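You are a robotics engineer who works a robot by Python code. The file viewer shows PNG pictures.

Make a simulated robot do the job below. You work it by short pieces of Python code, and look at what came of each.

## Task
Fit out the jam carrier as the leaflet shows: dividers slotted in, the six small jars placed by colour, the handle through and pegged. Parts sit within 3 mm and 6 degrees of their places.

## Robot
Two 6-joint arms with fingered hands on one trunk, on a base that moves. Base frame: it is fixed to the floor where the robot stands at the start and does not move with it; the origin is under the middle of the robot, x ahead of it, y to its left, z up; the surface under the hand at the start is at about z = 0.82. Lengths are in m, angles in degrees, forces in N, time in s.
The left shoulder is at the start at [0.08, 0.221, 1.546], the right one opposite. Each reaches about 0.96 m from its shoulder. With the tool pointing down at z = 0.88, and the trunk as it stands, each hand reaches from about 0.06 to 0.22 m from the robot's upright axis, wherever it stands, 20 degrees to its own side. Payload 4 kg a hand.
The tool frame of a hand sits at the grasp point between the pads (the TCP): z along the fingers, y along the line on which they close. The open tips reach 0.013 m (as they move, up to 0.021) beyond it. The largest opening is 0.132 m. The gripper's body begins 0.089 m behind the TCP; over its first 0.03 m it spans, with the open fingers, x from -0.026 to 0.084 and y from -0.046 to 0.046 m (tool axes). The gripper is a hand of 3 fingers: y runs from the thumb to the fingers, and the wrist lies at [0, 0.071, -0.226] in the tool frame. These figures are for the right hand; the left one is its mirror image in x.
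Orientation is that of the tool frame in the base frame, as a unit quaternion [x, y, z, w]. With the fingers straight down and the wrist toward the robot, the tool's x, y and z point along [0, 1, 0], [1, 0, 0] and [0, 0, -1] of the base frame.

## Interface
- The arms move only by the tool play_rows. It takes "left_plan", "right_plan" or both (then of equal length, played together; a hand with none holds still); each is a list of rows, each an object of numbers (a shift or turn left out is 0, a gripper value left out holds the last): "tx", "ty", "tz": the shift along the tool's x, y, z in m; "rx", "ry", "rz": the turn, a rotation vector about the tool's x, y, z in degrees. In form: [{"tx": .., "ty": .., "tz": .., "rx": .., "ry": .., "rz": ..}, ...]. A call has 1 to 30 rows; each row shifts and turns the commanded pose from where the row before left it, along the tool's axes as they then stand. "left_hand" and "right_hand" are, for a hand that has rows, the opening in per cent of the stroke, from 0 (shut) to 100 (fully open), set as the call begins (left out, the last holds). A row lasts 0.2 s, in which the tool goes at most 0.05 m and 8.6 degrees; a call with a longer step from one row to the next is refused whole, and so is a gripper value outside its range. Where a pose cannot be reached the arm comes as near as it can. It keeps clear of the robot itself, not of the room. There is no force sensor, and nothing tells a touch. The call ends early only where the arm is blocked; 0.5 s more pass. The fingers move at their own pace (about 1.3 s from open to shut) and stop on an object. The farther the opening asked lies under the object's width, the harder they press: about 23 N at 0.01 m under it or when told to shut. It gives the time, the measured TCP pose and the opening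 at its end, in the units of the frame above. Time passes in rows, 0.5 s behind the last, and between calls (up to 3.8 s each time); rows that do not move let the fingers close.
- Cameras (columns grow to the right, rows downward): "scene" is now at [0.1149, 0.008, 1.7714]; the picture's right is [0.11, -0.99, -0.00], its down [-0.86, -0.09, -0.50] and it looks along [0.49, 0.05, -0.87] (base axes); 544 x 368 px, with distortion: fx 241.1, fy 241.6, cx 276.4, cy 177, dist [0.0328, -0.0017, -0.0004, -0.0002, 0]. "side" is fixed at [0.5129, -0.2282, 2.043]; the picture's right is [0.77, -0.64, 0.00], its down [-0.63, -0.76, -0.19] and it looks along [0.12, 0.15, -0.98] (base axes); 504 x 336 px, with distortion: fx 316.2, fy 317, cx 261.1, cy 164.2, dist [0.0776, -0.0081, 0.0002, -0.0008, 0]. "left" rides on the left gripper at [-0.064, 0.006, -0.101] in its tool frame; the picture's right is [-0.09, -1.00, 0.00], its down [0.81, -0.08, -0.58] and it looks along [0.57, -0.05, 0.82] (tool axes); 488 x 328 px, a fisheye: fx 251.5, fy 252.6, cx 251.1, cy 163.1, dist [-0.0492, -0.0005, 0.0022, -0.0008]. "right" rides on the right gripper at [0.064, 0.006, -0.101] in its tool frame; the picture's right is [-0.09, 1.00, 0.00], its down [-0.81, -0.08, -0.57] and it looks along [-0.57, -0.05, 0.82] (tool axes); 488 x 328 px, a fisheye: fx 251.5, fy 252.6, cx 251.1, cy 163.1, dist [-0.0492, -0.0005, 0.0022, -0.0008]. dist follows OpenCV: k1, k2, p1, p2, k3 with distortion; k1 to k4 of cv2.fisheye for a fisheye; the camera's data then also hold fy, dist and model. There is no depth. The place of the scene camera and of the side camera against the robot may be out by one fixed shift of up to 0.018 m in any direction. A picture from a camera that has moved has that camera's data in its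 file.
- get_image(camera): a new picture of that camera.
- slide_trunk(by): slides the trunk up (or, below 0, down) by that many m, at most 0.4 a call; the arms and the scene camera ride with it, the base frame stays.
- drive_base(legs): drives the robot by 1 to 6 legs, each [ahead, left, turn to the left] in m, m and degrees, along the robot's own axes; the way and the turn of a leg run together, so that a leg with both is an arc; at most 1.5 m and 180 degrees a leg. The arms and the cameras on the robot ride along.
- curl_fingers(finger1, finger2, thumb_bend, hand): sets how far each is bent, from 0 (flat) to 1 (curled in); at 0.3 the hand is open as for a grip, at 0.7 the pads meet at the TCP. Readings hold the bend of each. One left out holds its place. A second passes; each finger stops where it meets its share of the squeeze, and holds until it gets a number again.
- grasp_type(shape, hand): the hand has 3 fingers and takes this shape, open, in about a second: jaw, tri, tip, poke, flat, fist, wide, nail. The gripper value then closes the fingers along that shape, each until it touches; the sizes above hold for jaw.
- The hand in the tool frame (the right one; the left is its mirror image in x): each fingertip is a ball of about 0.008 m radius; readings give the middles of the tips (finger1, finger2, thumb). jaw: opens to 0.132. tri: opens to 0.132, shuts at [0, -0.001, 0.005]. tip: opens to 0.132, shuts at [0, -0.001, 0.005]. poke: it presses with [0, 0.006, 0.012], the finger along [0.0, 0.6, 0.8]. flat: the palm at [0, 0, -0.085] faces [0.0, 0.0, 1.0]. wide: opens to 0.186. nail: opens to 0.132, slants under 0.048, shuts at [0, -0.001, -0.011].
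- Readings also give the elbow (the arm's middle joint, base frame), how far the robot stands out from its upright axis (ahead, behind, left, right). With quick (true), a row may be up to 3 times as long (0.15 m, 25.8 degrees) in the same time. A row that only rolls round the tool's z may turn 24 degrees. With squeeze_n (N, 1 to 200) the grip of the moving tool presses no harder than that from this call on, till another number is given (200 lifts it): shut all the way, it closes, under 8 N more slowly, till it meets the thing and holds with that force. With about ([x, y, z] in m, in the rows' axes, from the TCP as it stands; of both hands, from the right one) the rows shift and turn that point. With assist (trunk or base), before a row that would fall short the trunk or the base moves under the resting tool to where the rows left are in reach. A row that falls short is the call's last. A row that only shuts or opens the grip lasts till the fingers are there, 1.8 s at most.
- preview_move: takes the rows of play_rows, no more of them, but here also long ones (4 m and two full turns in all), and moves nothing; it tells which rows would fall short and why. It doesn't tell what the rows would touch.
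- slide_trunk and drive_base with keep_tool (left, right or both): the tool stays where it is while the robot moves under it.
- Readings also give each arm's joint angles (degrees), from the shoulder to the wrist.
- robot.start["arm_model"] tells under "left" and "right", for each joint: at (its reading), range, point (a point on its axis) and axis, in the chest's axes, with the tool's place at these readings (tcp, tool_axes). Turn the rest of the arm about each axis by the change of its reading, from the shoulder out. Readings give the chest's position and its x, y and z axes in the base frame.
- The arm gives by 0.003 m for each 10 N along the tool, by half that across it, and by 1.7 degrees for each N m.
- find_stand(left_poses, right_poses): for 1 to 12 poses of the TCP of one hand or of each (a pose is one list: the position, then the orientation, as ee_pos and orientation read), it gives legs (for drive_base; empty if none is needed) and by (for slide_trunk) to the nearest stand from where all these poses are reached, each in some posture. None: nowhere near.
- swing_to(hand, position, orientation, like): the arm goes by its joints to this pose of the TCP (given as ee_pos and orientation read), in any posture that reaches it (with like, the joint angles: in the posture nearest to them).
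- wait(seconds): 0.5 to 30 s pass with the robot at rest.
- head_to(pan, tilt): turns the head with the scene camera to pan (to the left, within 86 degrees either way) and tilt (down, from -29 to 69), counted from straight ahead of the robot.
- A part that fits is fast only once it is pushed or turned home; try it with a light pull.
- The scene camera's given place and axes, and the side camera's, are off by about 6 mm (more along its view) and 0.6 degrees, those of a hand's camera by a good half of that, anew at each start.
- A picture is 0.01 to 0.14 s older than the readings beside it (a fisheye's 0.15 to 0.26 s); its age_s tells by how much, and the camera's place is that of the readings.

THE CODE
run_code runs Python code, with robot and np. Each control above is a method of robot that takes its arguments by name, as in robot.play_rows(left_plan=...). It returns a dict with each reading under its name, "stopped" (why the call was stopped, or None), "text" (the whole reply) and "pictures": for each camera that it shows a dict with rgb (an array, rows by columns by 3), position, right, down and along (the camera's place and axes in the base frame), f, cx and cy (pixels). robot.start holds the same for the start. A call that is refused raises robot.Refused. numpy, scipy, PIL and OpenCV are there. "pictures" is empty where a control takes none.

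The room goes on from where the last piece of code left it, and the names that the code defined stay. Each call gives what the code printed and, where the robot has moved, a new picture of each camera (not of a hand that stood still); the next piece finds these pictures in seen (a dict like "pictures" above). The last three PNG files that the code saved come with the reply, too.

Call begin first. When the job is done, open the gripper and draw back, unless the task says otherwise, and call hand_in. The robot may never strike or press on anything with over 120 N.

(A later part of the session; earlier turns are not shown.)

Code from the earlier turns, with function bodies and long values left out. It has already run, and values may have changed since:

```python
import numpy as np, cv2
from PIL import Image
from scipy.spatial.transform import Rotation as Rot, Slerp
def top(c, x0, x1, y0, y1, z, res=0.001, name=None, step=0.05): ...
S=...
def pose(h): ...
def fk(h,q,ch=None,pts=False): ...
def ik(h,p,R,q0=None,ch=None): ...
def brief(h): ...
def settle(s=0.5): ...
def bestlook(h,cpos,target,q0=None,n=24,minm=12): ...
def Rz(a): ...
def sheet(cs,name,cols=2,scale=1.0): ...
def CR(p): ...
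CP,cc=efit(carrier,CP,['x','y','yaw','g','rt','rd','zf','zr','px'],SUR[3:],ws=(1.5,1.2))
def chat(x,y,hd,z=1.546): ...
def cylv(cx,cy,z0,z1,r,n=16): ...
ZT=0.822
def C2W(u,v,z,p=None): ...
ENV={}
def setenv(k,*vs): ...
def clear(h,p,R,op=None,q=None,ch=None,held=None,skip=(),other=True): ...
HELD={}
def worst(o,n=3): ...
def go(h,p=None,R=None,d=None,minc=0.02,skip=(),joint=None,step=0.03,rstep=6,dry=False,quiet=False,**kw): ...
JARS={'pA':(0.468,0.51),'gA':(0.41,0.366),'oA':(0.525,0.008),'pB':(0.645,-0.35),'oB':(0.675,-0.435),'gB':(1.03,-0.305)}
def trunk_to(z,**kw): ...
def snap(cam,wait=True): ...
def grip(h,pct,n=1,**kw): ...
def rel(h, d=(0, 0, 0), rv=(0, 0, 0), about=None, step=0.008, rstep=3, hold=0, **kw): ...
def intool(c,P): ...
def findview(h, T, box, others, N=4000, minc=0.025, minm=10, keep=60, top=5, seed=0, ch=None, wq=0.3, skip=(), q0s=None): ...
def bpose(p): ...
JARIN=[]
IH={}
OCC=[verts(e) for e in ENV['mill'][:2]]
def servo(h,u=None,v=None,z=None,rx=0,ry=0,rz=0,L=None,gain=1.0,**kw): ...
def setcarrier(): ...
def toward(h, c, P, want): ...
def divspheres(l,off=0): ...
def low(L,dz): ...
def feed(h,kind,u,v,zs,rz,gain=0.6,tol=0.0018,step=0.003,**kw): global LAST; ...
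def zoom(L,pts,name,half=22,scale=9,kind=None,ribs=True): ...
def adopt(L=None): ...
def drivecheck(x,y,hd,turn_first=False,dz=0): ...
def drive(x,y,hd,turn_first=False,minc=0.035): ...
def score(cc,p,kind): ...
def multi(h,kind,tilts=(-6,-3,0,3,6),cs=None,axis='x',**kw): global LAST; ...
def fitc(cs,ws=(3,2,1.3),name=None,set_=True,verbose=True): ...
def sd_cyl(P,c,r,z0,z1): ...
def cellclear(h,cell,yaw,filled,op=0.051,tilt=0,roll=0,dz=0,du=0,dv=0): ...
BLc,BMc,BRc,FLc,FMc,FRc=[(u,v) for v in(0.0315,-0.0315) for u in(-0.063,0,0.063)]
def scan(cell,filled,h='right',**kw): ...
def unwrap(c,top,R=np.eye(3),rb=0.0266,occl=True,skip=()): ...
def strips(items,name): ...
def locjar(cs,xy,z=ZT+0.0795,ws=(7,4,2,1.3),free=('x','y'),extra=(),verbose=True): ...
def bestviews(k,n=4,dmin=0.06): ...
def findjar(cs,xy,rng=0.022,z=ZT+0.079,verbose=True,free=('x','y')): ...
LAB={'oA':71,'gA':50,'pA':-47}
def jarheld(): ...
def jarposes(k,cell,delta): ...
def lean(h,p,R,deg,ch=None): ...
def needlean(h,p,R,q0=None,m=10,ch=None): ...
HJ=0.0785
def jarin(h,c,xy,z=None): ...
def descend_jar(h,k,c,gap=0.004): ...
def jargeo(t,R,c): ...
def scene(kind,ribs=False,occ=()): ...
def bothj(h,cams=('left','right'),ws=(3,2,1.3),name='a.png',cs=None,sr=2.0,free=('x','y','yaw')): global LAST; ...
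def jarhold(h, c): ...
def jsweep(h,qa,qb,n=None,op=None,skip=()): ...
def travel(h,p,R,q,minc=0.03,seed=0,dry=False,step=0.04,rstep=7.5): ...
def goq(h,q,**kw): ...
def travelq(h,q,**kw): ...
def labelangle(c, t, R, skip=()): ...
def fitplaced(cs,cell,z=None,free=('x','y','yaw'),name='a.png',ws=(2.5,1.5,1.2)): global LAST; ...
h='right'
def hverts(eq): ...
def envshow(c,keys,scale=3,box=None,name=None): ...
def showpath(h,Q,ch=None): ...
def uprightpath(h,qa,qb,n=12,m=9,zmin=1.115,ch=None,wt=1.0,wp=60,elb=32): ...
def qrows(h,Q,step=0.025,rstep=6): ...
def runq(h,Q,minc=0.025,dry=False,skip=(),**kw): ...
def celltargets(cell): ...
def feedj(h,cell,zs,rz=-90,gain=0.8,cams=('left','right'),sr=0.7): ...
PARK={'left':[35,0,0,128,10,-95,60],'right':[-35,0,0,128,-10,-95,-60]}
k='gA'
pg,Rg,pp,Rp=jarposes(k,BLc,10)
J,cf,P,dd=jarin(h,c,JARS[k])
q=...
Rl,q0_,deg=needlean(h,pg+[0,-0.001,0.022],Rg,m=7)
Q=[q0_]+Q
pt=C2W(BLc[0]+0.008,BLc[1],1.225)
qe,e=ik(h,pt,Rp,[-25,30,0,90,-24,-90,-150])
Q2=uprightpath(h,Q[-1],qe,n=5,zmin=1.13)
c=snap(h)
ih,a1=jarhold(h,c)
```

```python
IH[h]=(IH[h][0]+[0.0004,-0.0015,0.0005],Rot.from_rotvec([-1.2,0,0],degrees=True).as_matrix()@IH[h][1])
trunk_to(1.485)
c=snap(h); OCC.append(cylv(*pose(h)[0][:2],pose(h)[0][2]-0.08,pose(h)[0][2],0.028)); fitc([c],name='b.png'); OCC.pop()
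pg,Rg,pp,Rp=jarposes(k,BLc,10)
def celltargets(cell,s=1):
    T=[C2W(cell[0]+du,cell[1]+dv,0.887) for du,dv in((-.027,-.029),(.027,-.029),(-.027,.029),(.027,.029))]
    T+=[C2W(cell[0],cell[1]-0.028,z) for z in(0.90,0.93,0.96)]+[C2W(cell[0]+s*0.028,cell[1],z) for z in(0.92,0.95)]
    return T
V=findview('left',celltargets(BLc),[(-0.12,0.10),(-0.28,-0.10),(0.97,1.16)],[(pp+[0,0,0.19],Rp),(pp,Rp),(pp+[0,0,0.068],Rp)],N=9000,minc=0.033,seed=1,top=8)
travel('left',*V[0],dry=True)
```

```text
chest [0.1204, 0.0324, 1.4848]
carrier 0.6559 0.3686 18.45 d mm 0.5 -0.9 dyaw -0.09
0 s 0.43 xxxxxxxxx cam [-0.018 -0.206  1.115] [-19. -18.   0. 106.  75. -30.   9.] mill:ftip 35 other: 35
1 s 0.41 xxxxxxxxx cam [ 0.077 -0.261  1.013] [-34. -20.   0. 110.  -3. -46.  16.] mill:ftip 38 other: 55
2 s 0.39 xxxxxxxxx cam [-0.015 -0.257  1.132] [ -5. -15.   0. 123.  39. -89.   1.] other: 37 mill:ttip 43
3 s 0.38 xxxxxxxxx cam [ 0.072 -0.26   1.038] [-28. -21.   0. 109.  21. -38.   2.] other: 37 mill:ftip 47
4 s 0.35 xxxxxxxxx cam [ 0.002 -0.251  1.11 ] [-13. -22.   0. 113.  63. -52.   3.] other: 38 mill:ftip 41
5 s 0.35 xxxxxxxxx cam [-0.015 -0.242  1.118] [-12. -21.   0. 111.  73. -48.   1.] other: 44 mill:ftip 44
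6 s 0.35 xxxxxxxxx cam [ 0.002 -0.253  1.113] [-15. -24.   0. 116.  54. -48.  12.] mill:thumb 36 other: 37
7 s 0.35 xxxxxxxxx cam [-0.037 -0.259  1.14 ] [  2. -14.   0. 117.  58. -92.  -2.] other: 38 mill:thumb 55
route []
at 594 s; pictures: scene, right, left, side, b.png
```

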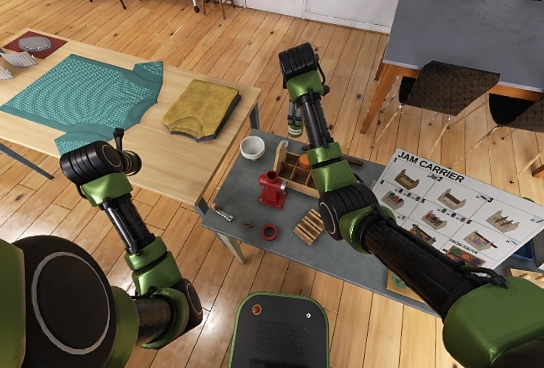

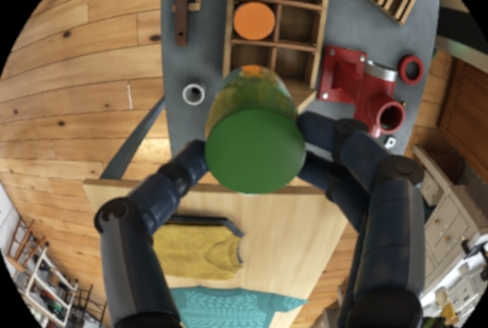

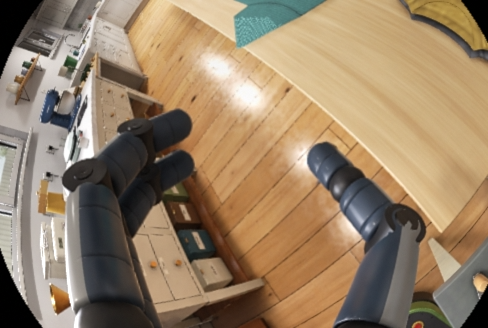

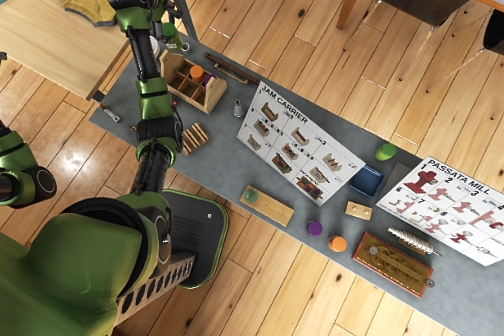

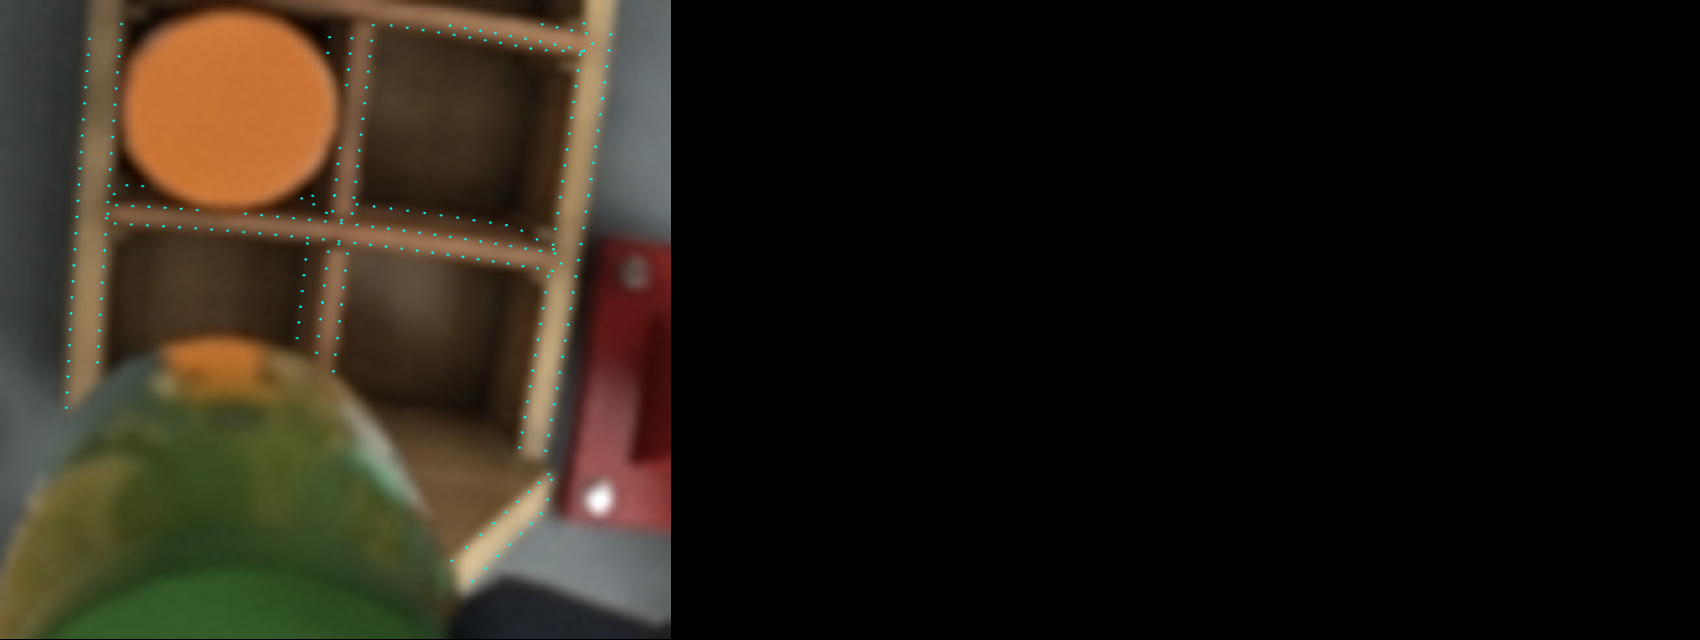

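```python
travel('left',*V[1])
go(h,pp+CR(CP)@[0.014,0,0.175],Rp,minc=0.01,step=0.02)
go(h,pp+CR(CP)@[0.014,0,0.10],Rp,minc=0.008,step=0.015)
L=bothj(h,sr=1.5)
t,R=bpose(L['p']); im=labelangle(L['cc'][0],t,R,skip=('carrier',)); strips([('gA',im)],'b.png')
```

```text
left t 598 [0.5172 0.296  0.9858] err [ 1.3  1.1 -0.5] 0.6 deg q [-34. -20.   0. 110.  -3. -46.  16.] m 21 err 0 | other:finger/arm 32 mill:ftip 38 rack:thumb 76
right t 599 [0.6732 0.4268 1.0841] err [ 2.3  1.4 -2.1] 0.3 deg q [ -24.   37.    0.   77.  -19.  -79. -152.] m 19 err 0 | carrier:held 16 mill:ftip 92 jin0:held 93
right t 601 [0.6683 0.4241 1.0129] err [-2.6 -1.3  1.7] 0.4 deg q [ -24.   34.    0.   69.  -20.  -69. -148.] m 20 err 0 | carrier:held 16 jin0:held 18 in0:held 43
part in carrier: u -47.6 v 28.8 z 1014.6 mm | rx 0.92 ry -0.57 rz -89.58
  foot mm [-46.4  28.1 936.1] | carrier d -0.3 0.3 -0.10 | in hand change mm [ 0.8  0.3 -1. ] deg [0.5 0.4 0. ] open 0.0416
label edges: rise 91 (33) fall 63 (-82) -> middle by rise 146, by fall 8
at 602 s; pictures: scene, right, left, side, a.png, b.png
```

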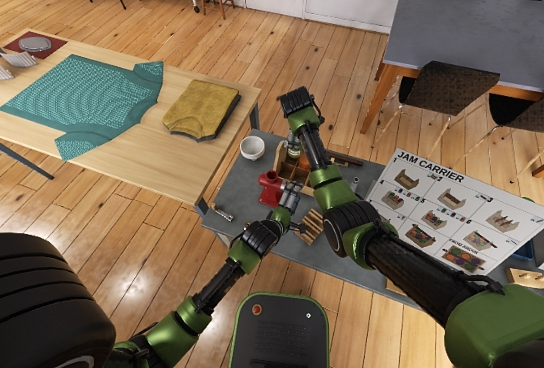

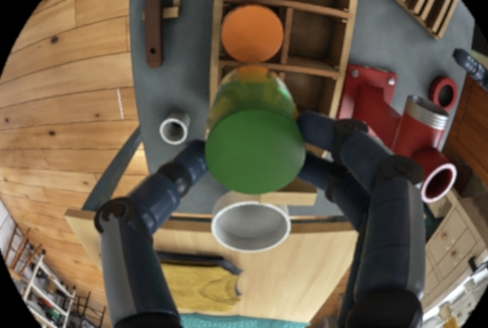

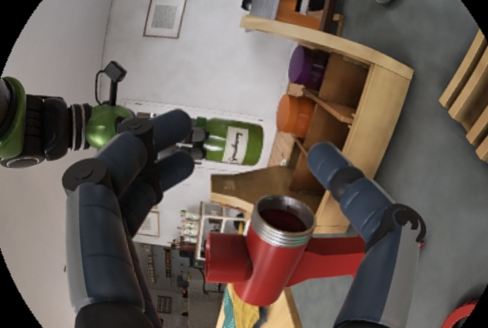

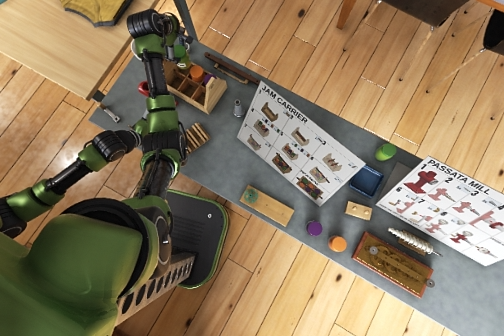

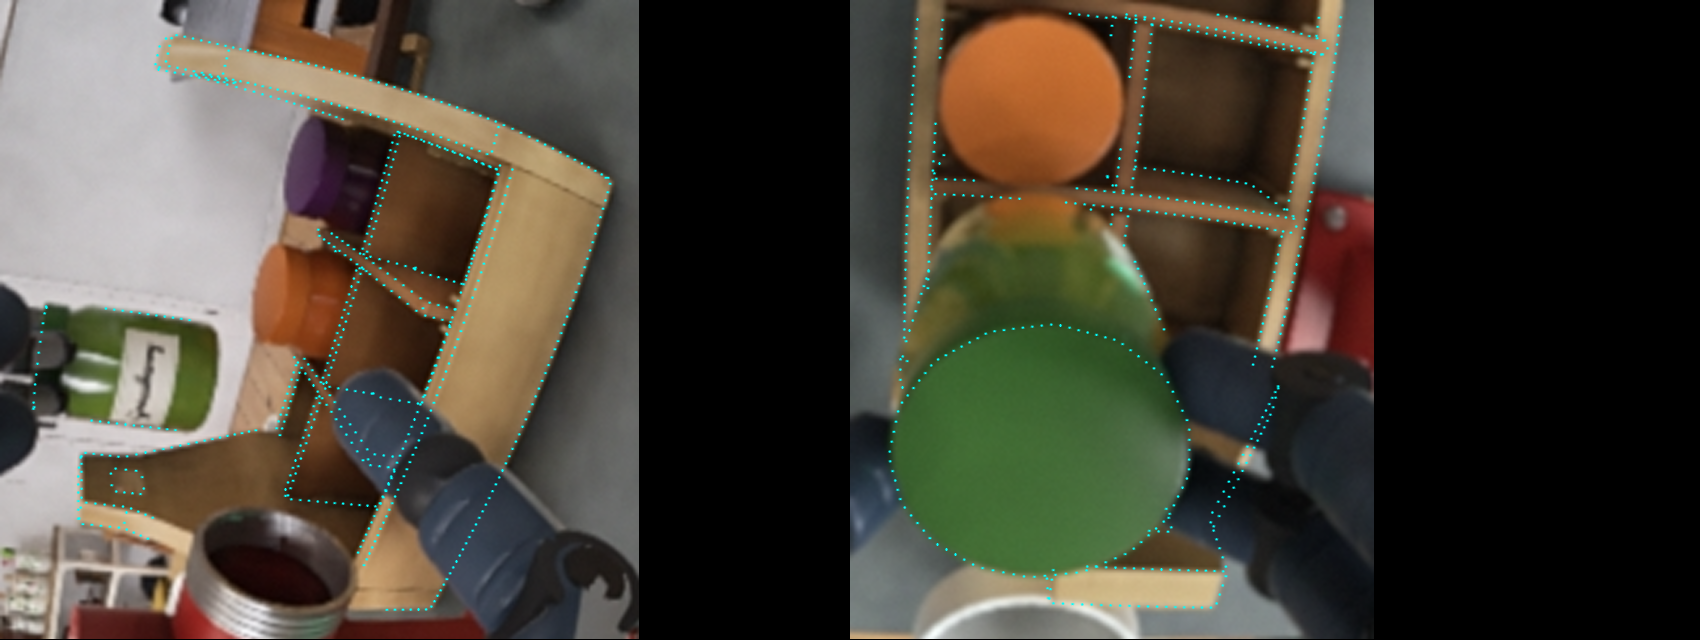

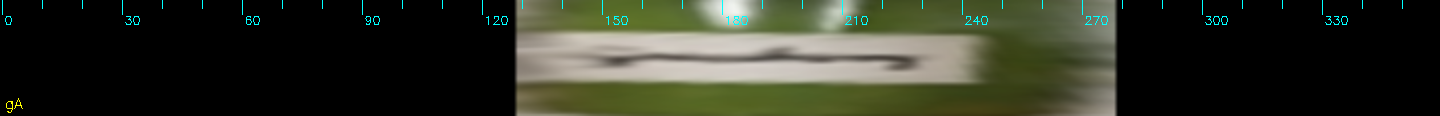

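```python
adopt(); IH[h]=((L['ih'][0]+IH[h][0])/2,L['ih'][1]@Rz(8))
for y in (182,186,190): print(y,worst(cellclear(h,BLc,y,[BMc,BRc],op=0.055)))
L=bothj(h,sr=1.0,cs=L['cs'],name=None)
servo(h,-0.058,0.0315,1.005,rx=0,ry=0,rz=-90,step=0.005)
L=bothj(h,sr=1.0,name=None)
servo(h,-0.060,0.0315,0.975,rx=None,ry=None,rz=-90,step=0.008)
L=bothj(h,sr=1.0)
t,R=bpose(L['p']); im=labelangle(L['cc'][0],t,R,skip=('carrier',)); strips([('gA',im)],'b.png')
```

```text
182 carrier:finger 9 in0:ftip 12 in2:ftip 12
186 carrier:palm 9 in0:ftip 12 in2:ftip 12
190 carrier:palm 9 in0:ftip 12 in2:ftip 12
part in carrier: u -47.6 v 28.8 z 1014.6 mm | rx 0.84 ry -0.64 rz -81.59
  foot mm [-46.3  28.1 936.1] | carrier d 0.0 -0.0 0.00 | in hand change mm [ 0.4  0.2 -0.5] deg [0.1 0.  0. ] open 0.0416
  -> move mm (u,v,z) [-10.4   2.7  -9.6] rot [ 0.57  0.88 -8.42]
part in carrier: u -58.0 v 32.0 z 1005.9 mm | rx 0.73 ry -0.18 rz -89.97
  foot mm [-57.   31.7 927.4] | carrier d 0.4 0.1 0.07 | in hand change mm [ 1.2 -0.1 -1.4] deg [-0.5  0.6 -0. ] open 0.0416
  -> move mm (u,v,z) [ -2.   -0.5 -30.9] rot [ 0.   -0.   -0.03]
part in carrier: u -60.5 v 32.1 z 974.9 mm | rx 0.05 ry -0.44 rz -90.01
  foot mm [-60.4  31.5 896.4] | carrier d -0.2 0.7 0.05 | in hand change mm [ 0.8 -0.  -1.1] deg [-0.7 -0.1  0. ] open 0.0416
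label edges: rise 93 (40) fall 56 (-93) -> middle by rise 148, by fall 1
at 605 s; pictures: scene, right, side, a.png, b.png
```

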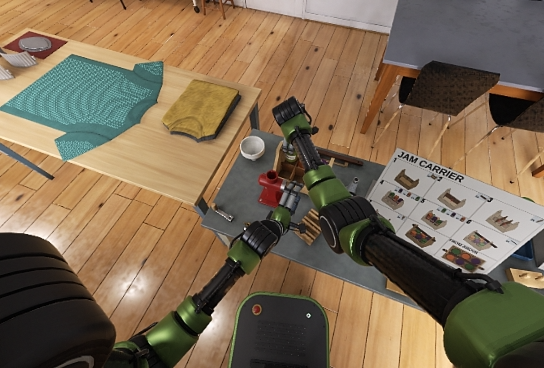

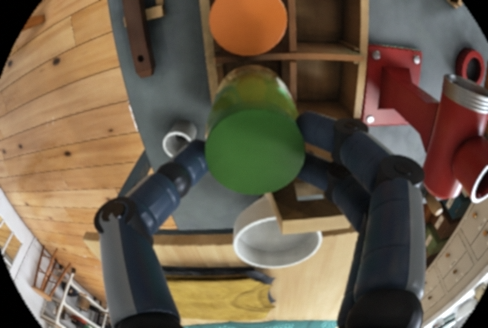

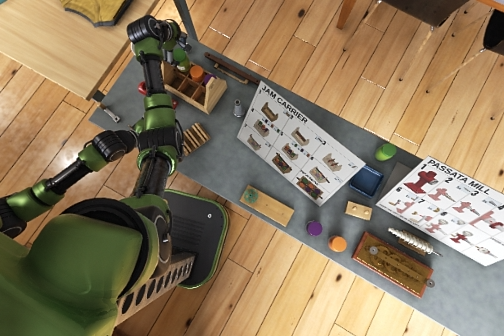

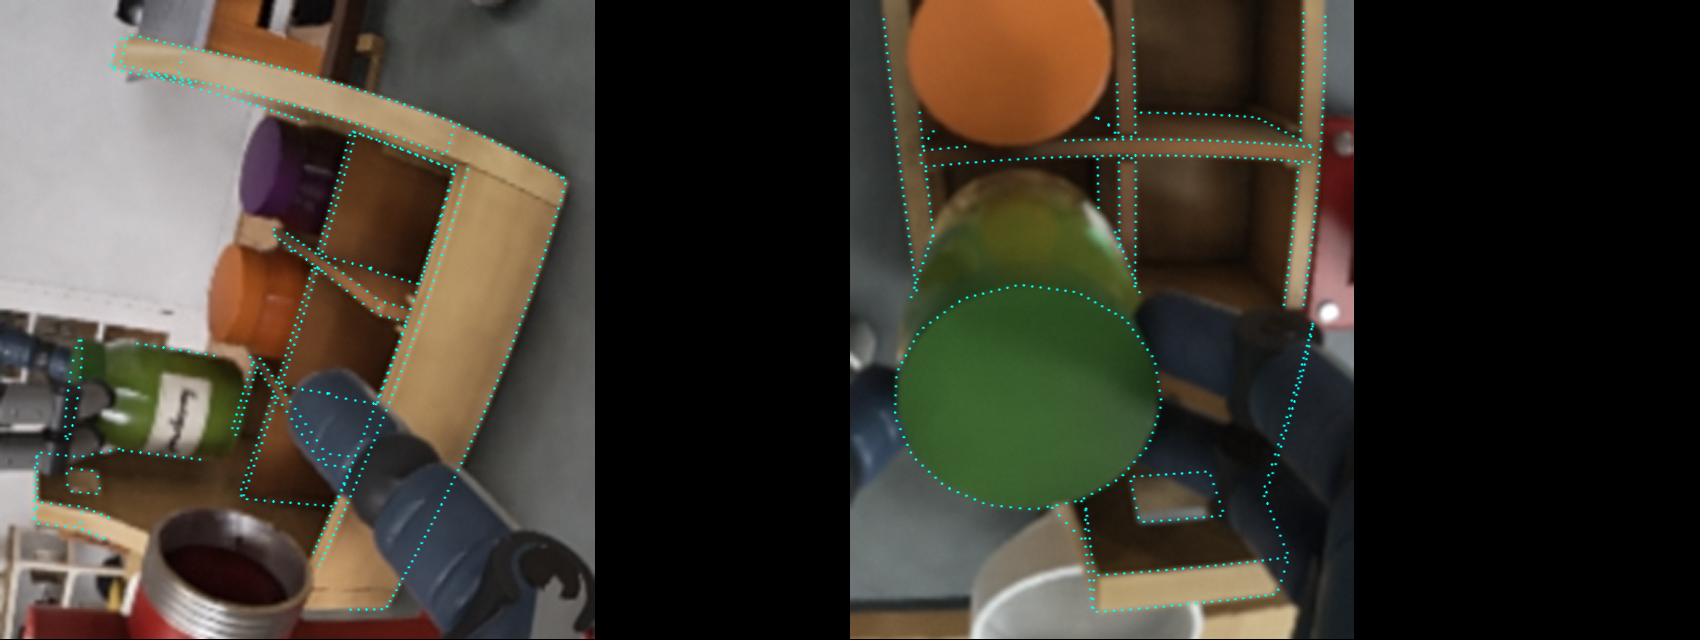

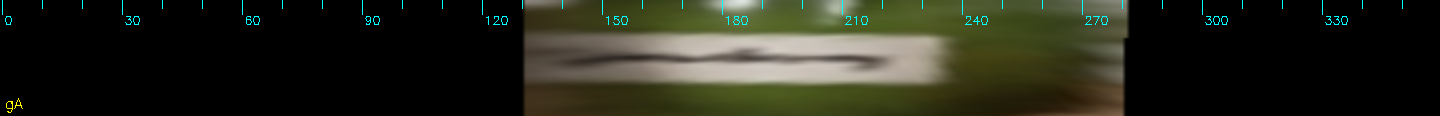

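```python
adopt(); IH[h]=((L['ih'][0]+IH[h][0])/2,IH[h][1])
tg=(BLc[0]+0.0003,BLc[1])
if feedj(h,tg,[0.969],gain=0.9): feedj(h,tg,[0.958,0.945,0.93,0.915])
print(worst(clear(h,*pose(h),op=0.054)))
```

```text
-> move mm (u,v,z) [-2.  -0.2 -5.9] rot [ 0.   -0.    0.01]
part in carrier: u -62.4 v 31.6 z 968.3 mm | rx 0.09 ry -0.14 rz -89.98
  foot mm [-62.2  31.5 889.8] | carrier d 0.4 -0.2 0.03 | in hand change mm [ 0.5  0.1 -0.5] deg [-0.4 -0.1 -0. ] open 0.0416
  -> move mm (u,v,z) [ -0.3  -0.  -10.3] rot [ 0.   -0.   -0.02]
part in carrier: u -62.3 v 31.9 z 957.7 mm | rx 0.14 ry 0.02 rz -89.95
  foot mm [-62.1  32.  879.2] | carrier d 0.0 -0.4 0.02 | in hand change mm [ 0.6  0.1 -0.6] deg [-0.3 -0.  -0. ] open 0.0416
  -> move mm (u,v,z) [ -0.4  -0.4 -12.7] rot [ 0.   -0.   -0.05]
part in carrier: u -62.3 v 31.5 z 945.9 mm | rx 0.25 ry 0.22 rz -89.96
  foot mm [-62.   31.8 867.4] | carrier d -0.3 -0.7 -0.05 | in hand change mm [ 0.5  0.1 -0.6] deg [-0.   0.1 -0. ] open 0.0414
  -> move mm (u,v,z) [ -0.4  -0.1 -15.9] rot [-0.    0.   -0.04]
part in carrier: u -62.8 v 31.6 z 930.4 mm | rx 0.22 ry 0.44 rz -89.96
  foot mm [-62.5  32.2 851.9] | carrier d 0.2 -0.2 -0.01 | in hand change mm [ 0.7  0.2 -0.9] deg [ 0.2  0.1 -0. ] open 0.0414
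  -> move mm (u,v,z) [ -0.1  -0.4 -15.4] rot [ 0.    0.   -0.04]
part in carrier: u -62.8 v 31.3 z 915.1 mm | rx 0.27 ry 0.23 rz -89.98
  foot mm [-62.4  31.6 836.6] | carrier d -0.2 -0.4 -0.03 | in hand change mm [ 0.8 -0.2 -1. ] deg [-0.   0.1 -0. ] open 0.0414
carrier:finger 8 in0:ftip 12 in2:ftip 12
at 612 s; pictures: scene, right, side, a.png
```

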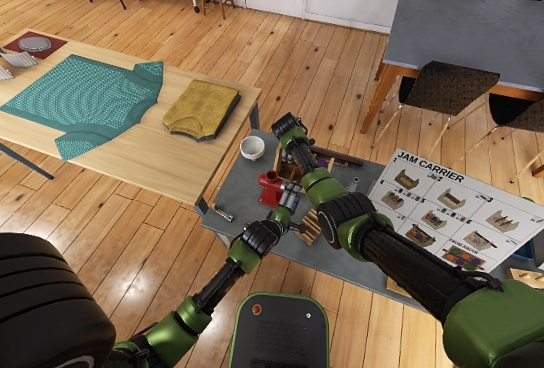

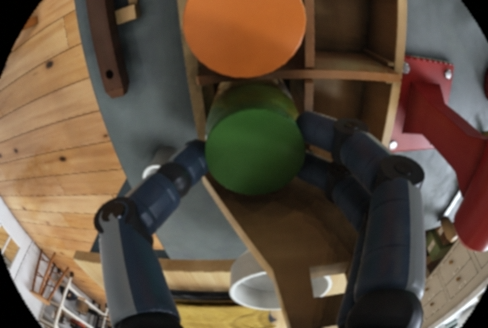

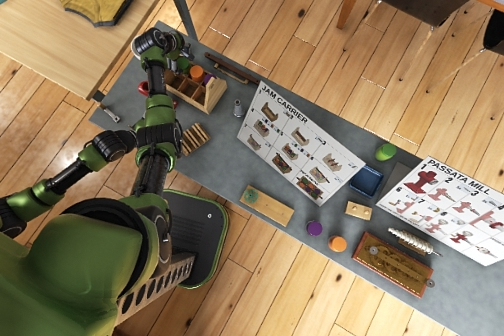

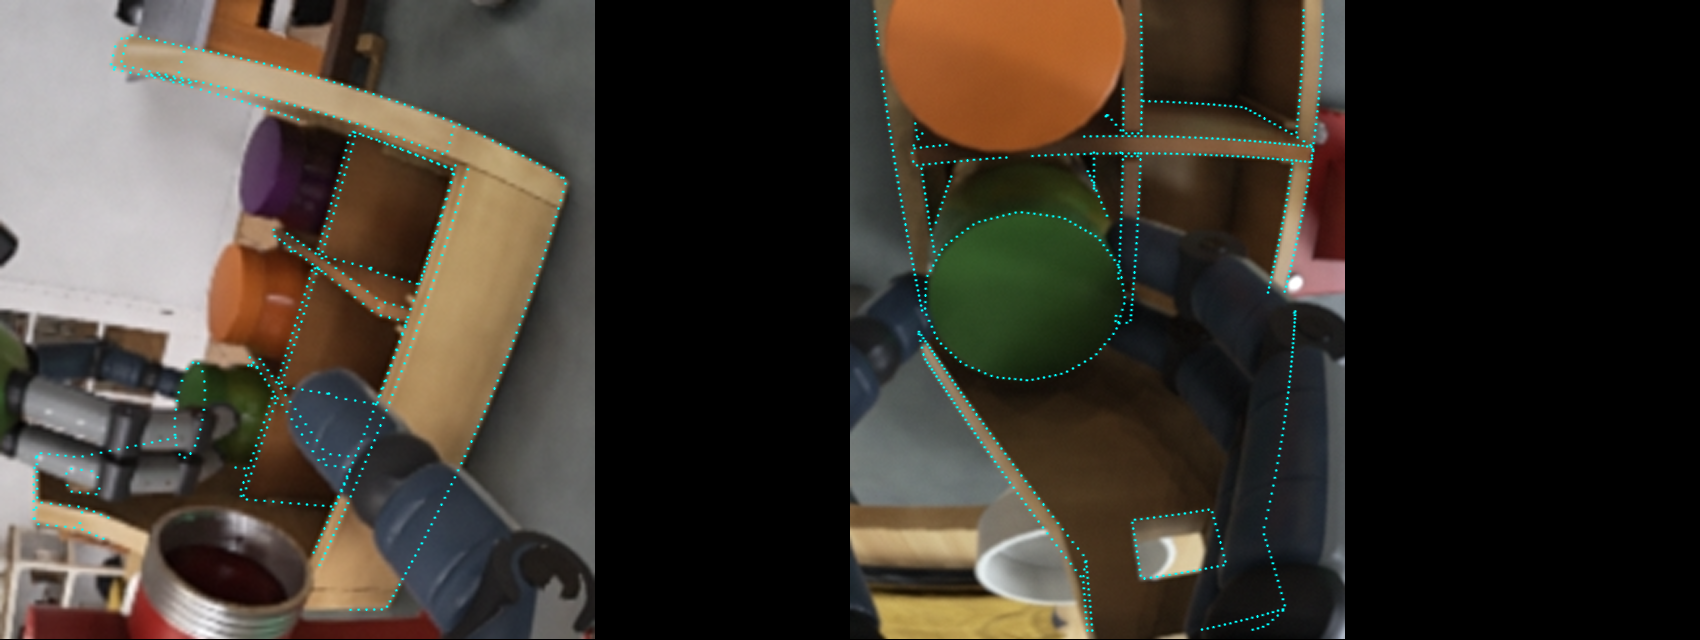

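```python
rel(h,[0,0,-0.003],step=0.002)
L=bothj(h,ws=(2,1.3),sr=0.7,name=None)
grip(h,42,3); HELD.pop(h); print(S[h+'_opening'])
rel(h,[0,0,0.025],step=0.006)
go(h,d=CR(CP)@[0.014,0,0.09],minc=0.004,step=0.02)
settle(); cs=[snap('left',False),snap('right',False)]
fitplaced(cs,BLc)
```

```text
part in carrier: u -63.5 v 31.0 z 913.5 mm | rx 0.51 ry 0.45 rz -89.95
  foot mm [-62.8  31.6 835. ] | carrier d 0.6 -0.4 0.01 | in hand change mm [ 0.7 -0.1 -1. ] deg [ 0.1  0.4 -0. ] open 0.0414
0.0555
right t 618 [0.6689 0.4266 1.0239] err [-0.6 -0.5 -0.2] 0.0 deg q [ -25.   35.    0.   69.  -25.  -73. -140.] m 32 err 0 | carrier:finger 8 jin0:ftip 28 in0:ftip 34
jar top in carrier mm [-64.   31.1 913.3] off [-1.  -0.4] | carrier 0.6552 0.3691 18.44
at 618 s; pictures: scene, right, side, a.png
```

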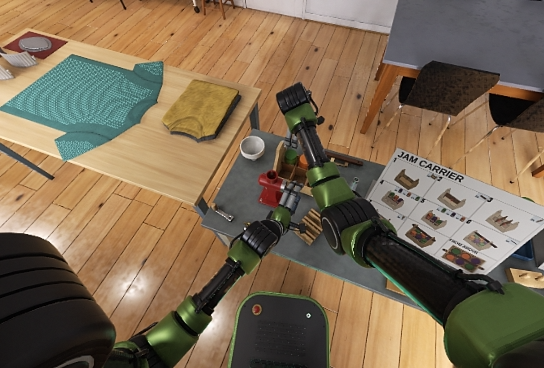

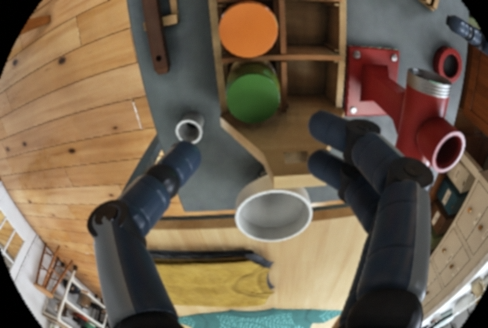

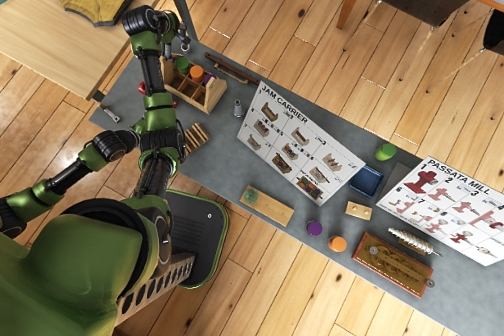

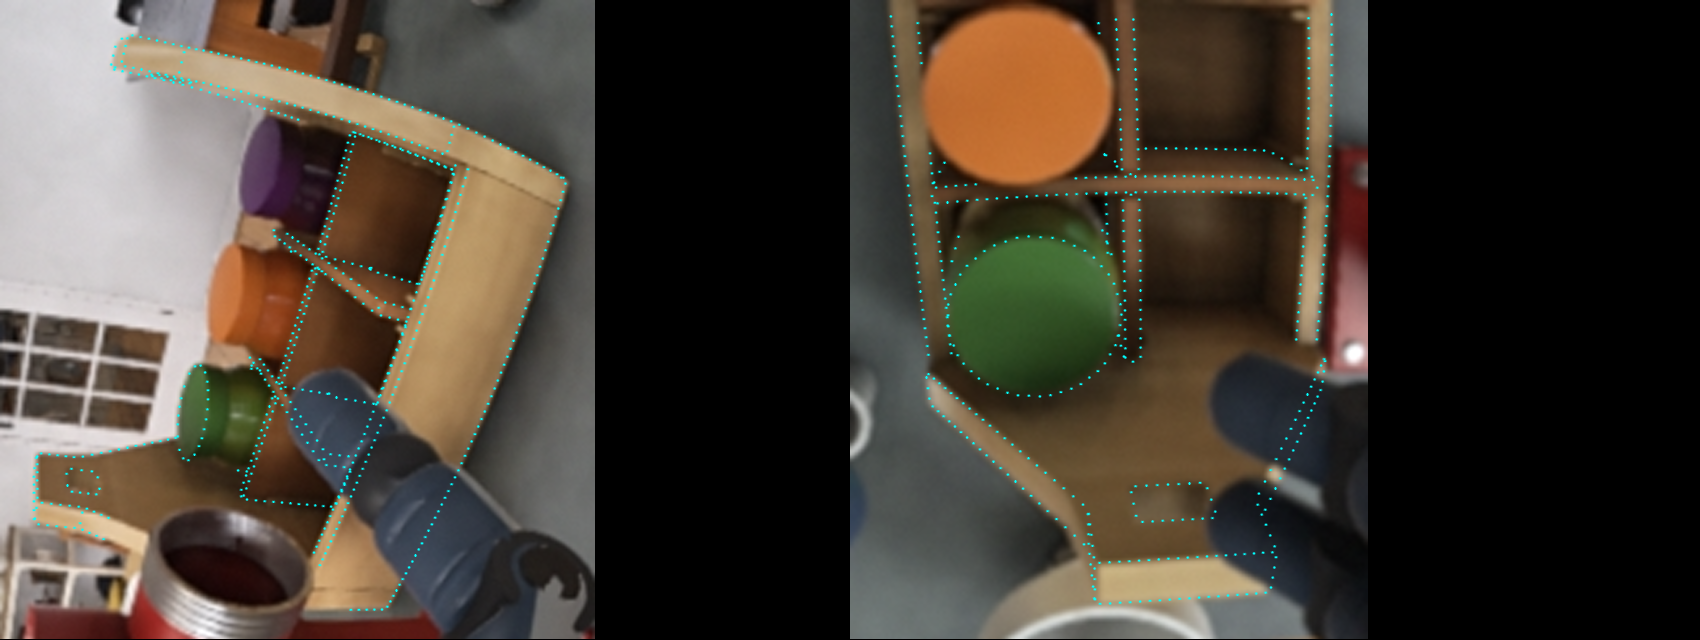

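```python
adopt(); JARIN.append(BLc); setcarrier()
go(h,d=[0,0,0.09],minc=0.01)
travelq('left',PARK['left'])
back=[BLc,BMc,BRc]
for nm_,cell,filled in (('FL',FLc,back),('FL+M',FLc,back+[FMc]),('FR',FRc,back),('FR+M',FRc,back+[FMc]),('FM first',FMc,back),('FM L',FMc,back+[FLc]),('FM last',FMc,back+[FLc,FRc])):
    out=[]
    for y in range(0,360,10):
        o=cellclear('right',cell,y,filled,op=0.052,dz=0.002); m=min(v[0] for v in o.values())
        if m>-0.003: out.append('%d:%.1f'%(y,m*1000))
    print(nm_,' '.join(out))
print({k_:np.round([hverts(e).min(0) for e in v]+[hverts(e).max(0) for e in v],3).tolist() for k_,v in ENV.items() if k_ in('leaflet','leaflet2')})
```

```text
right t 620 [0.6711 0.4279 1.1135] err [ 2.1  1.3 -0.4] 0.1 deg q [ -25.   39.    0.   78.  -24.  -85. -145.] m 27 err 0 | carrier:ftip 23 mill:finger 71 other:arm/finger 83
left t 628 [0.187  0.7322 1.1244] err [ 0.7 -0.5  0.5] 0.4 deg q [ 35.  -0.   0. 128.  10. -95.  60.] m 10 err 0 | mill:box 201 ring:arm 217 table:arm 217
FL 160:-2.1 200:-1.3 320:-2.3
FL+M 160:-2.1 200:-1.3 320:-2.3
FR 40:-2.3 160:-1.3 200:-2.1
FR+M 40:-2.3 160:-1.3 200:-2.1
FM first 40:-2.3 50:3.8 60:8.4 70:10.2 80:13.6 90:13.6 100:13.6 110:13.6 120:13.6 130:13.6 140:9.6 150:3.6 160:-1.3 200:-1.3 210:3.6 220:9.6 230:13.6 240:13.6 250:13.6 260:13.6 270:13.6 280:13.6 290:10.2 300:8.4 310:3.8 320:-2.3
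FM L 40:-2.3 50:-2.3 130:-2.3 140:3.8 150:3.6 160:-1.3 200:-1.3 210:3.6 220:9.6 230:9.6 240:3.6 250:-1.3 290:-1.3 300:3.6 310:3.8 320:-2.3
FM last 40:-2.3 50:-2.3 130:-2.3 140:3.8 150:3.6 160:-1.3 200:-1.3 210:3.6 220:3.8 230:-2.3 310:-2.3 320:-2.3
{'leaflet': [[0.655, -0.32, 0.822], [0.92, 0.14, 1.098]], 'leaflet2': [[0.895, -0.85, 0.822], [1.23, -0.365, 1.105]]}
at 628 s; pictures: scene, right, left, side
```

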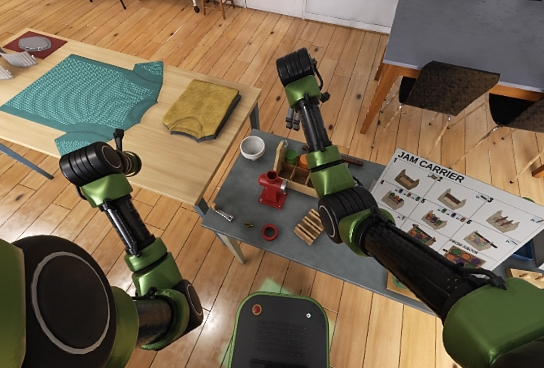

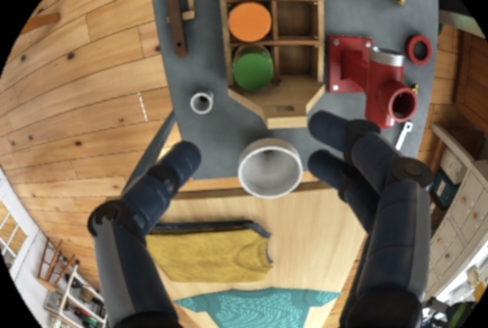

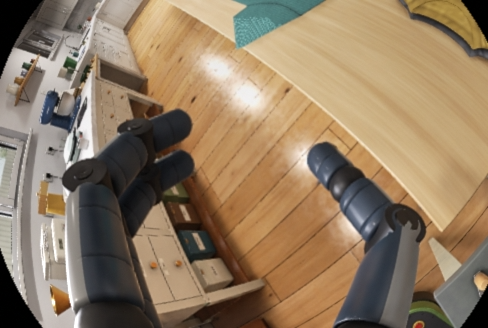

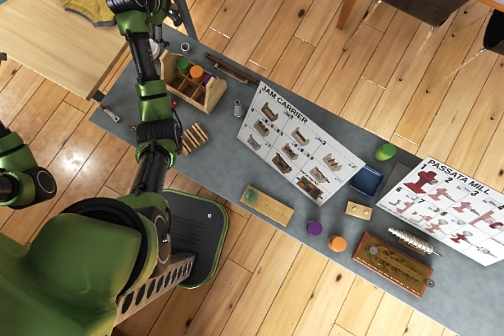

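```python
for nm_,cell,ys in (('FL',FLc,list(range(140,172,4))+list(range(192,226,4))),('FR',FRc,list(range(136,170,4))+list(range(192,222,4)))):
    res=[]
    for y in ys:
        for roll in (-12,-8,-4,0,4,8,12):
            for tilt in (-8,0,8):
                o=cellclear('right',cell,y,back+[FMc],op=0.052,dz=0.001,roll=roll,tilt=tilt); res.append((min(v[0] for v in o.values()),y,roll,tilt,worst(o)))
    res.sort(key=lambda a:-a[0]); print(nm_)
    for r in res[:8]: print('  ',r[1:])
    print('  roll0'); 
    for r in [r for r in res if r[2]==0 and r[3]==0][:4]: print('  ',r[1:])
```

```text
FL
   (208, -12, -8, 'carrier:thumb 2 jar0:ttip 4 in2:ftip 6')
   (204, -12, -8, 'jar0:ttip 2 carrier:thumb 5 in2:ftip 6')
   (204, -8, -8, 'jar0:ttip 2 carrier:thumb 4 mill:finger 5')
   (204, -4, -8, 'carrier:thumb 1 jar0:ttip 1 mill:finger 4')
   (208, -8, -8, 'carrier:thumb 0 jar0:ttip 4 mill:finger 6')
   (204, -8, 0, 'jar0:ttip -0 carrier:thumb 1 mill:finger 10')
   (200, -12, -8, 'jar0:ttip -0 mill:finger 5 in2:ftip 6')
   (204, -12, 0, 'jar0:ttip -0 carrier:thumb 4 in2:ftip 10')
  roll0
   (200, 0, 0, 'jar0:ttip -2 carrier:thumb -1 mill:finger 7')
   (160, 0, 0, 'carrier:ftip -2 jar0:ttip -2 mill:finger 8')
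   (164, 0, 0, 'jar0:ttip -3 carrier:ftip -0 mill:finger 7')
   (196, 0, 0, 'jar0:ttip -3 carrier:thumb 3 mill:finger 7')
FR
   (152, 12, -8, 'carrier:thumb 2 jar2:ttip 4 in1:ftip 6')
   (156, 12, -8, 'jar2:ttip 2 carrier:thumb 5 in1:ftip 6')
   (156, 8, -8, 'jar2:ttip 2 carrier:thumb 4 in1:ftip 6')
   (156, 4, -8, 'carrier:thumb 1 jar2:ttip 1 in1:ftip 7')
   (152, 8, -8, 'carrier:thumb 0 jar2:ttip 4 in1:ftip 6')
   (156, 8, 0, 'jar2:ttip -0 carrier:thumb 1 in1:ftip 11')
   (160, 12, -8, 'jar2:ttip -0 in1:ftip 6 carrier:ttip 7')
   (156, 12, 0, 'jar2:ttip -0 carrier:thumb 4 in1:ftip 10')
  roll0
   (160, 0, 0, 'jar2:ttip -2 carrier:thumb -1 in1:ftip 13')
   (200, 0, 0, 'carrier:ftip -2 jar2:ttip -2 in0:ttip 14')
   (164, 0, 0, 'jar2:ttip -3 carrier:thumb 3 in1:ftip 13')
   (196, 0, 0, 'jar2:ttip -3 carrier:ftip -0 in0:ttip 14')
at 628 s; pictures: none, as the robot has not moved
```

```python
sd=snap('side',False)
top(sd,0.45,1.15,-0.85,0.0,0.84,0.0007,'a.png')
print(S['chest position']); brief('right')
print({k_:np.round(hverts(v[0]),3).tolist() for k_,v in ENV.items() if k_ in('leaflet','leaflet2')})
```

```text
[0.12, 0.033, 1.4853]
t 627.5 right p [0.6714 0.4287 1.1133] z [-0.006  0.009 -1.   ] yaw -159.7 open 0.0555 q [-24.8, 38.5, 0.0, 79.4, -23.7, -85.1, -145.2]
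{'leaflet': [[0.85, 0.14, 0.822], [0.725, -0.32, 0.822], [0.92, -0.29, 0.822], [0.8, 0.135, 1.098], [0.655, 0.11, 0.822], [0.655, 0.11, 0.822], [0.725, -0.32, 0.822], [0.8, 0.135, 1.098], [0.872, -0.296, 1.098], [0.872, -0.296, 1.098], [0.82, 0.14, 1.098], [0.89, -0.293, 1.098], [0.82, 0.14, 1.098], [0.82, 0.14, 1.098], [0.92, -0.29, 0.822], [0.92, -0.29, 0.822]], 'leaflet2': [[0.895, -0.43, 0.822], [1.09, -0.365, 0.822], [1.17, -0.81, 1.105], [1.04, -0.85, 0.822], [1.23, -0.79, 0.822], [1.17, -0.81, 1.105], [0.895, -0.43, 0.822], [1.03, -0.385, 1.105]]}
at 628 s; pictures: a.png
```

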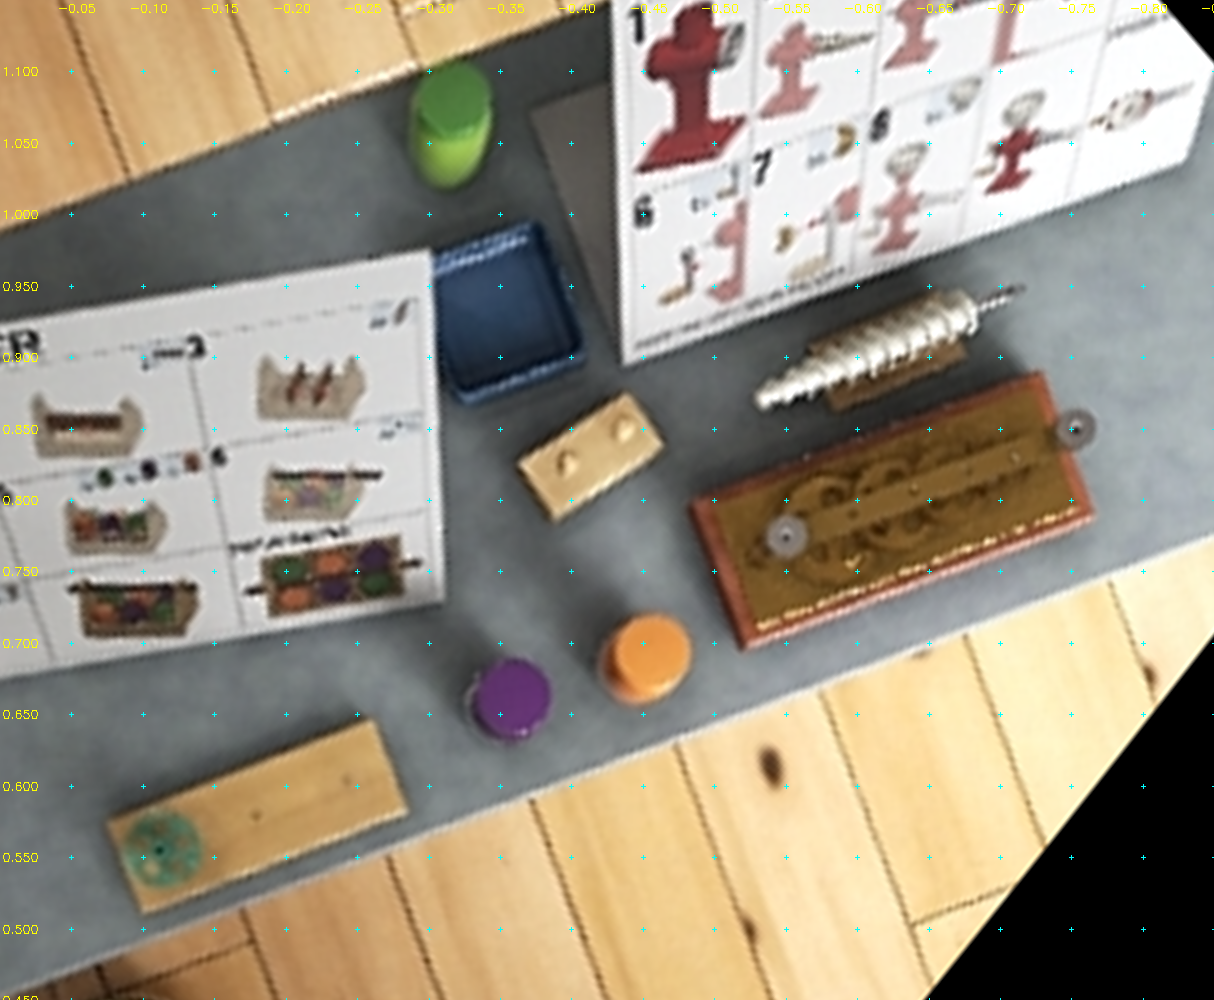

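```python
def prism(xy,z1): return np.array([[x,y,z] for x,y in xy for z in(ZT,z1)])
setenv('gearbox',prism([(0.80,-0.48),(0.895,-0.73),(0.79,-0.77),(0.69,-0.52)],0.93))
setenv('screw',prism([(0.88,-0.52),(0.96,-0.67),(0.95,-0.72),(0.86,-0.59)],0.89))
setenv('tray',prism([(0.865,-0.32),(0.90,-0.41),(0.995,-0.38),(0.965,-0.29)],0.87))
setenv('pegblock',prism([(0.825,-0.36),(0.876,-0.44),(0.84,-0.466),(0.785,-0.39)],0.885))
setenv('gearboard',prism([(0.572,-0.075),(0.648,-0.262),(0.583,-0.287),(0.51,-0.098)],0.865))
trunk_to(1.55); grip(h,100)
b=bestlook(h,[0.56,-0.33,1.05],[0.70,-0.40,0.86],q0=[-60,0,0,110,0,-70,0]); print(b[0],b[2].round(0),worst(clear(h,b[0],b[1],None,b[2])))
travel(h,*b,dry=True)
```

```text
chest [0.1191, 0.0324, 1.5481]
[ 0.6237 -0.3639  0.9544] [  60.   -4.    0.   99.  -48.  -80. -102.] pB:ftip 27 oB:ttip 53 gearboard:ftip 63
route [array([  58.,    4.,    0.,  125.,  -49., -104., -127.])]
at 631 s; pictures: scene, right, left, side
```

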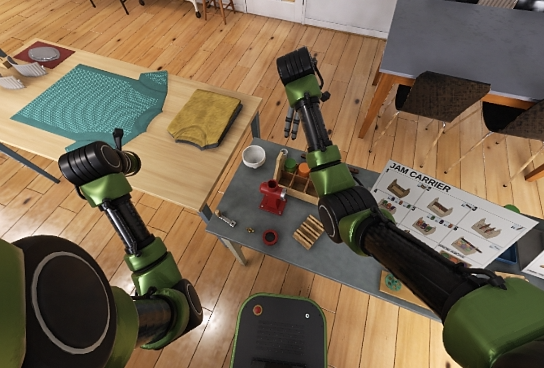

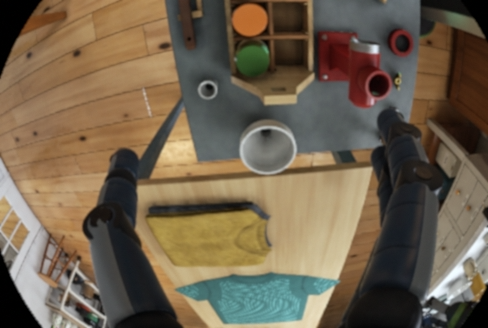

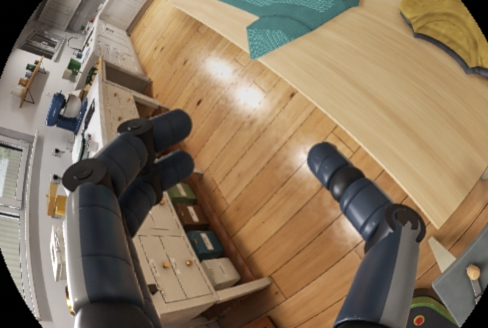

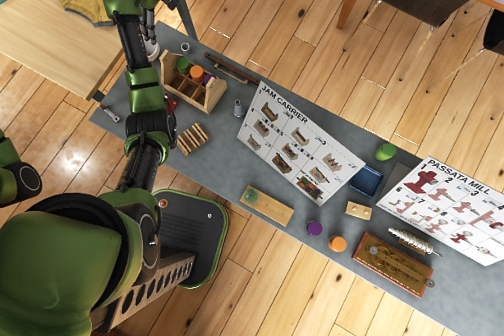

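```python
PARK['right']=[35,0,0,128,10,-95,60]; print(fk('right',np.array(PARK['right'],float))[0])
b=bestlook(h,[0.53,-0.33,1.07],[0.69,-0.40,0.86],q0=[60,0,0,100,-40,-80,-110]); print(b[0],b[2].round(0),worst(clear(h,b[0],b[1],None,b[2])))
travel(h,*b); v1=snap(h)
b=bestlook(h,[0.60,-0.58,1.09],[0.69,-0.40,0.86]); print(b[0],b[2].round(0),worst(clear(h,b[0],b[1],None,b[2])))
travel(h,*b); v2=snap(h)
sheet([v1,v2],'a.png',2,1.8)
for k in('pB','oB'):
    J,cc=findjar([v1,v2],JARS[k],0.02,z=ZT+HJ); JARS[k]=(J['x'],J['y']); setenv(k,cylv(*JARS[k],ZT,ZT+HJ,0.027))
strips([(k+str(i),unwrap(c,[*JARS[k],ZT+HJ],skip=(k,'gearbox'))[0]) for k in('pB','oB') for i,c in enumerate((v1,v2))],'b.png')
```

```text
[ 0.8013 -0.1441  1.1883]
[ 0.5957 -0.3607  0.9747] [  62.   -9.    0.  107.  -46.  -78. -108.] pB:ftip 48 oB:ttip 74 gearboard:ftip 84
right t 639 [ 0.5935 -0.3605  0.9766] err [-2.2  0.2  1.9] 0.2 deg q [  62.   -9.    0.  107.  -46.  -79. -108.] m 11 err 0 | pB:ftip 48 oB:ttip 74 gearboard:ftip 84
[ 0.63   -0.5084  0.9988] [  86.   48.    0.   27.  -11.  -84. -151.] gearbox:thumb 56 oB:ttip 92 table:ttip 117
right t 643 [ 0.6316 -0.5102  0.9981] err [ 1.6 -1.8 -0.7] 0.3 deg q [  86.   47.    0.   29.  -11.  -85. -151.] m 17 err 0 | gearbox:thumb 56 oB:ttip 92 table:ttip 117
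n 66 med px 0.50 x=0.6431(0.0004) y=-0.3498(0.0004)
n 56 med px 0.57 x=0.6703(0.0004) y=-0.4421(0.0005)
at 644 s; pictures: scene, right, side, a.png, b.png
```

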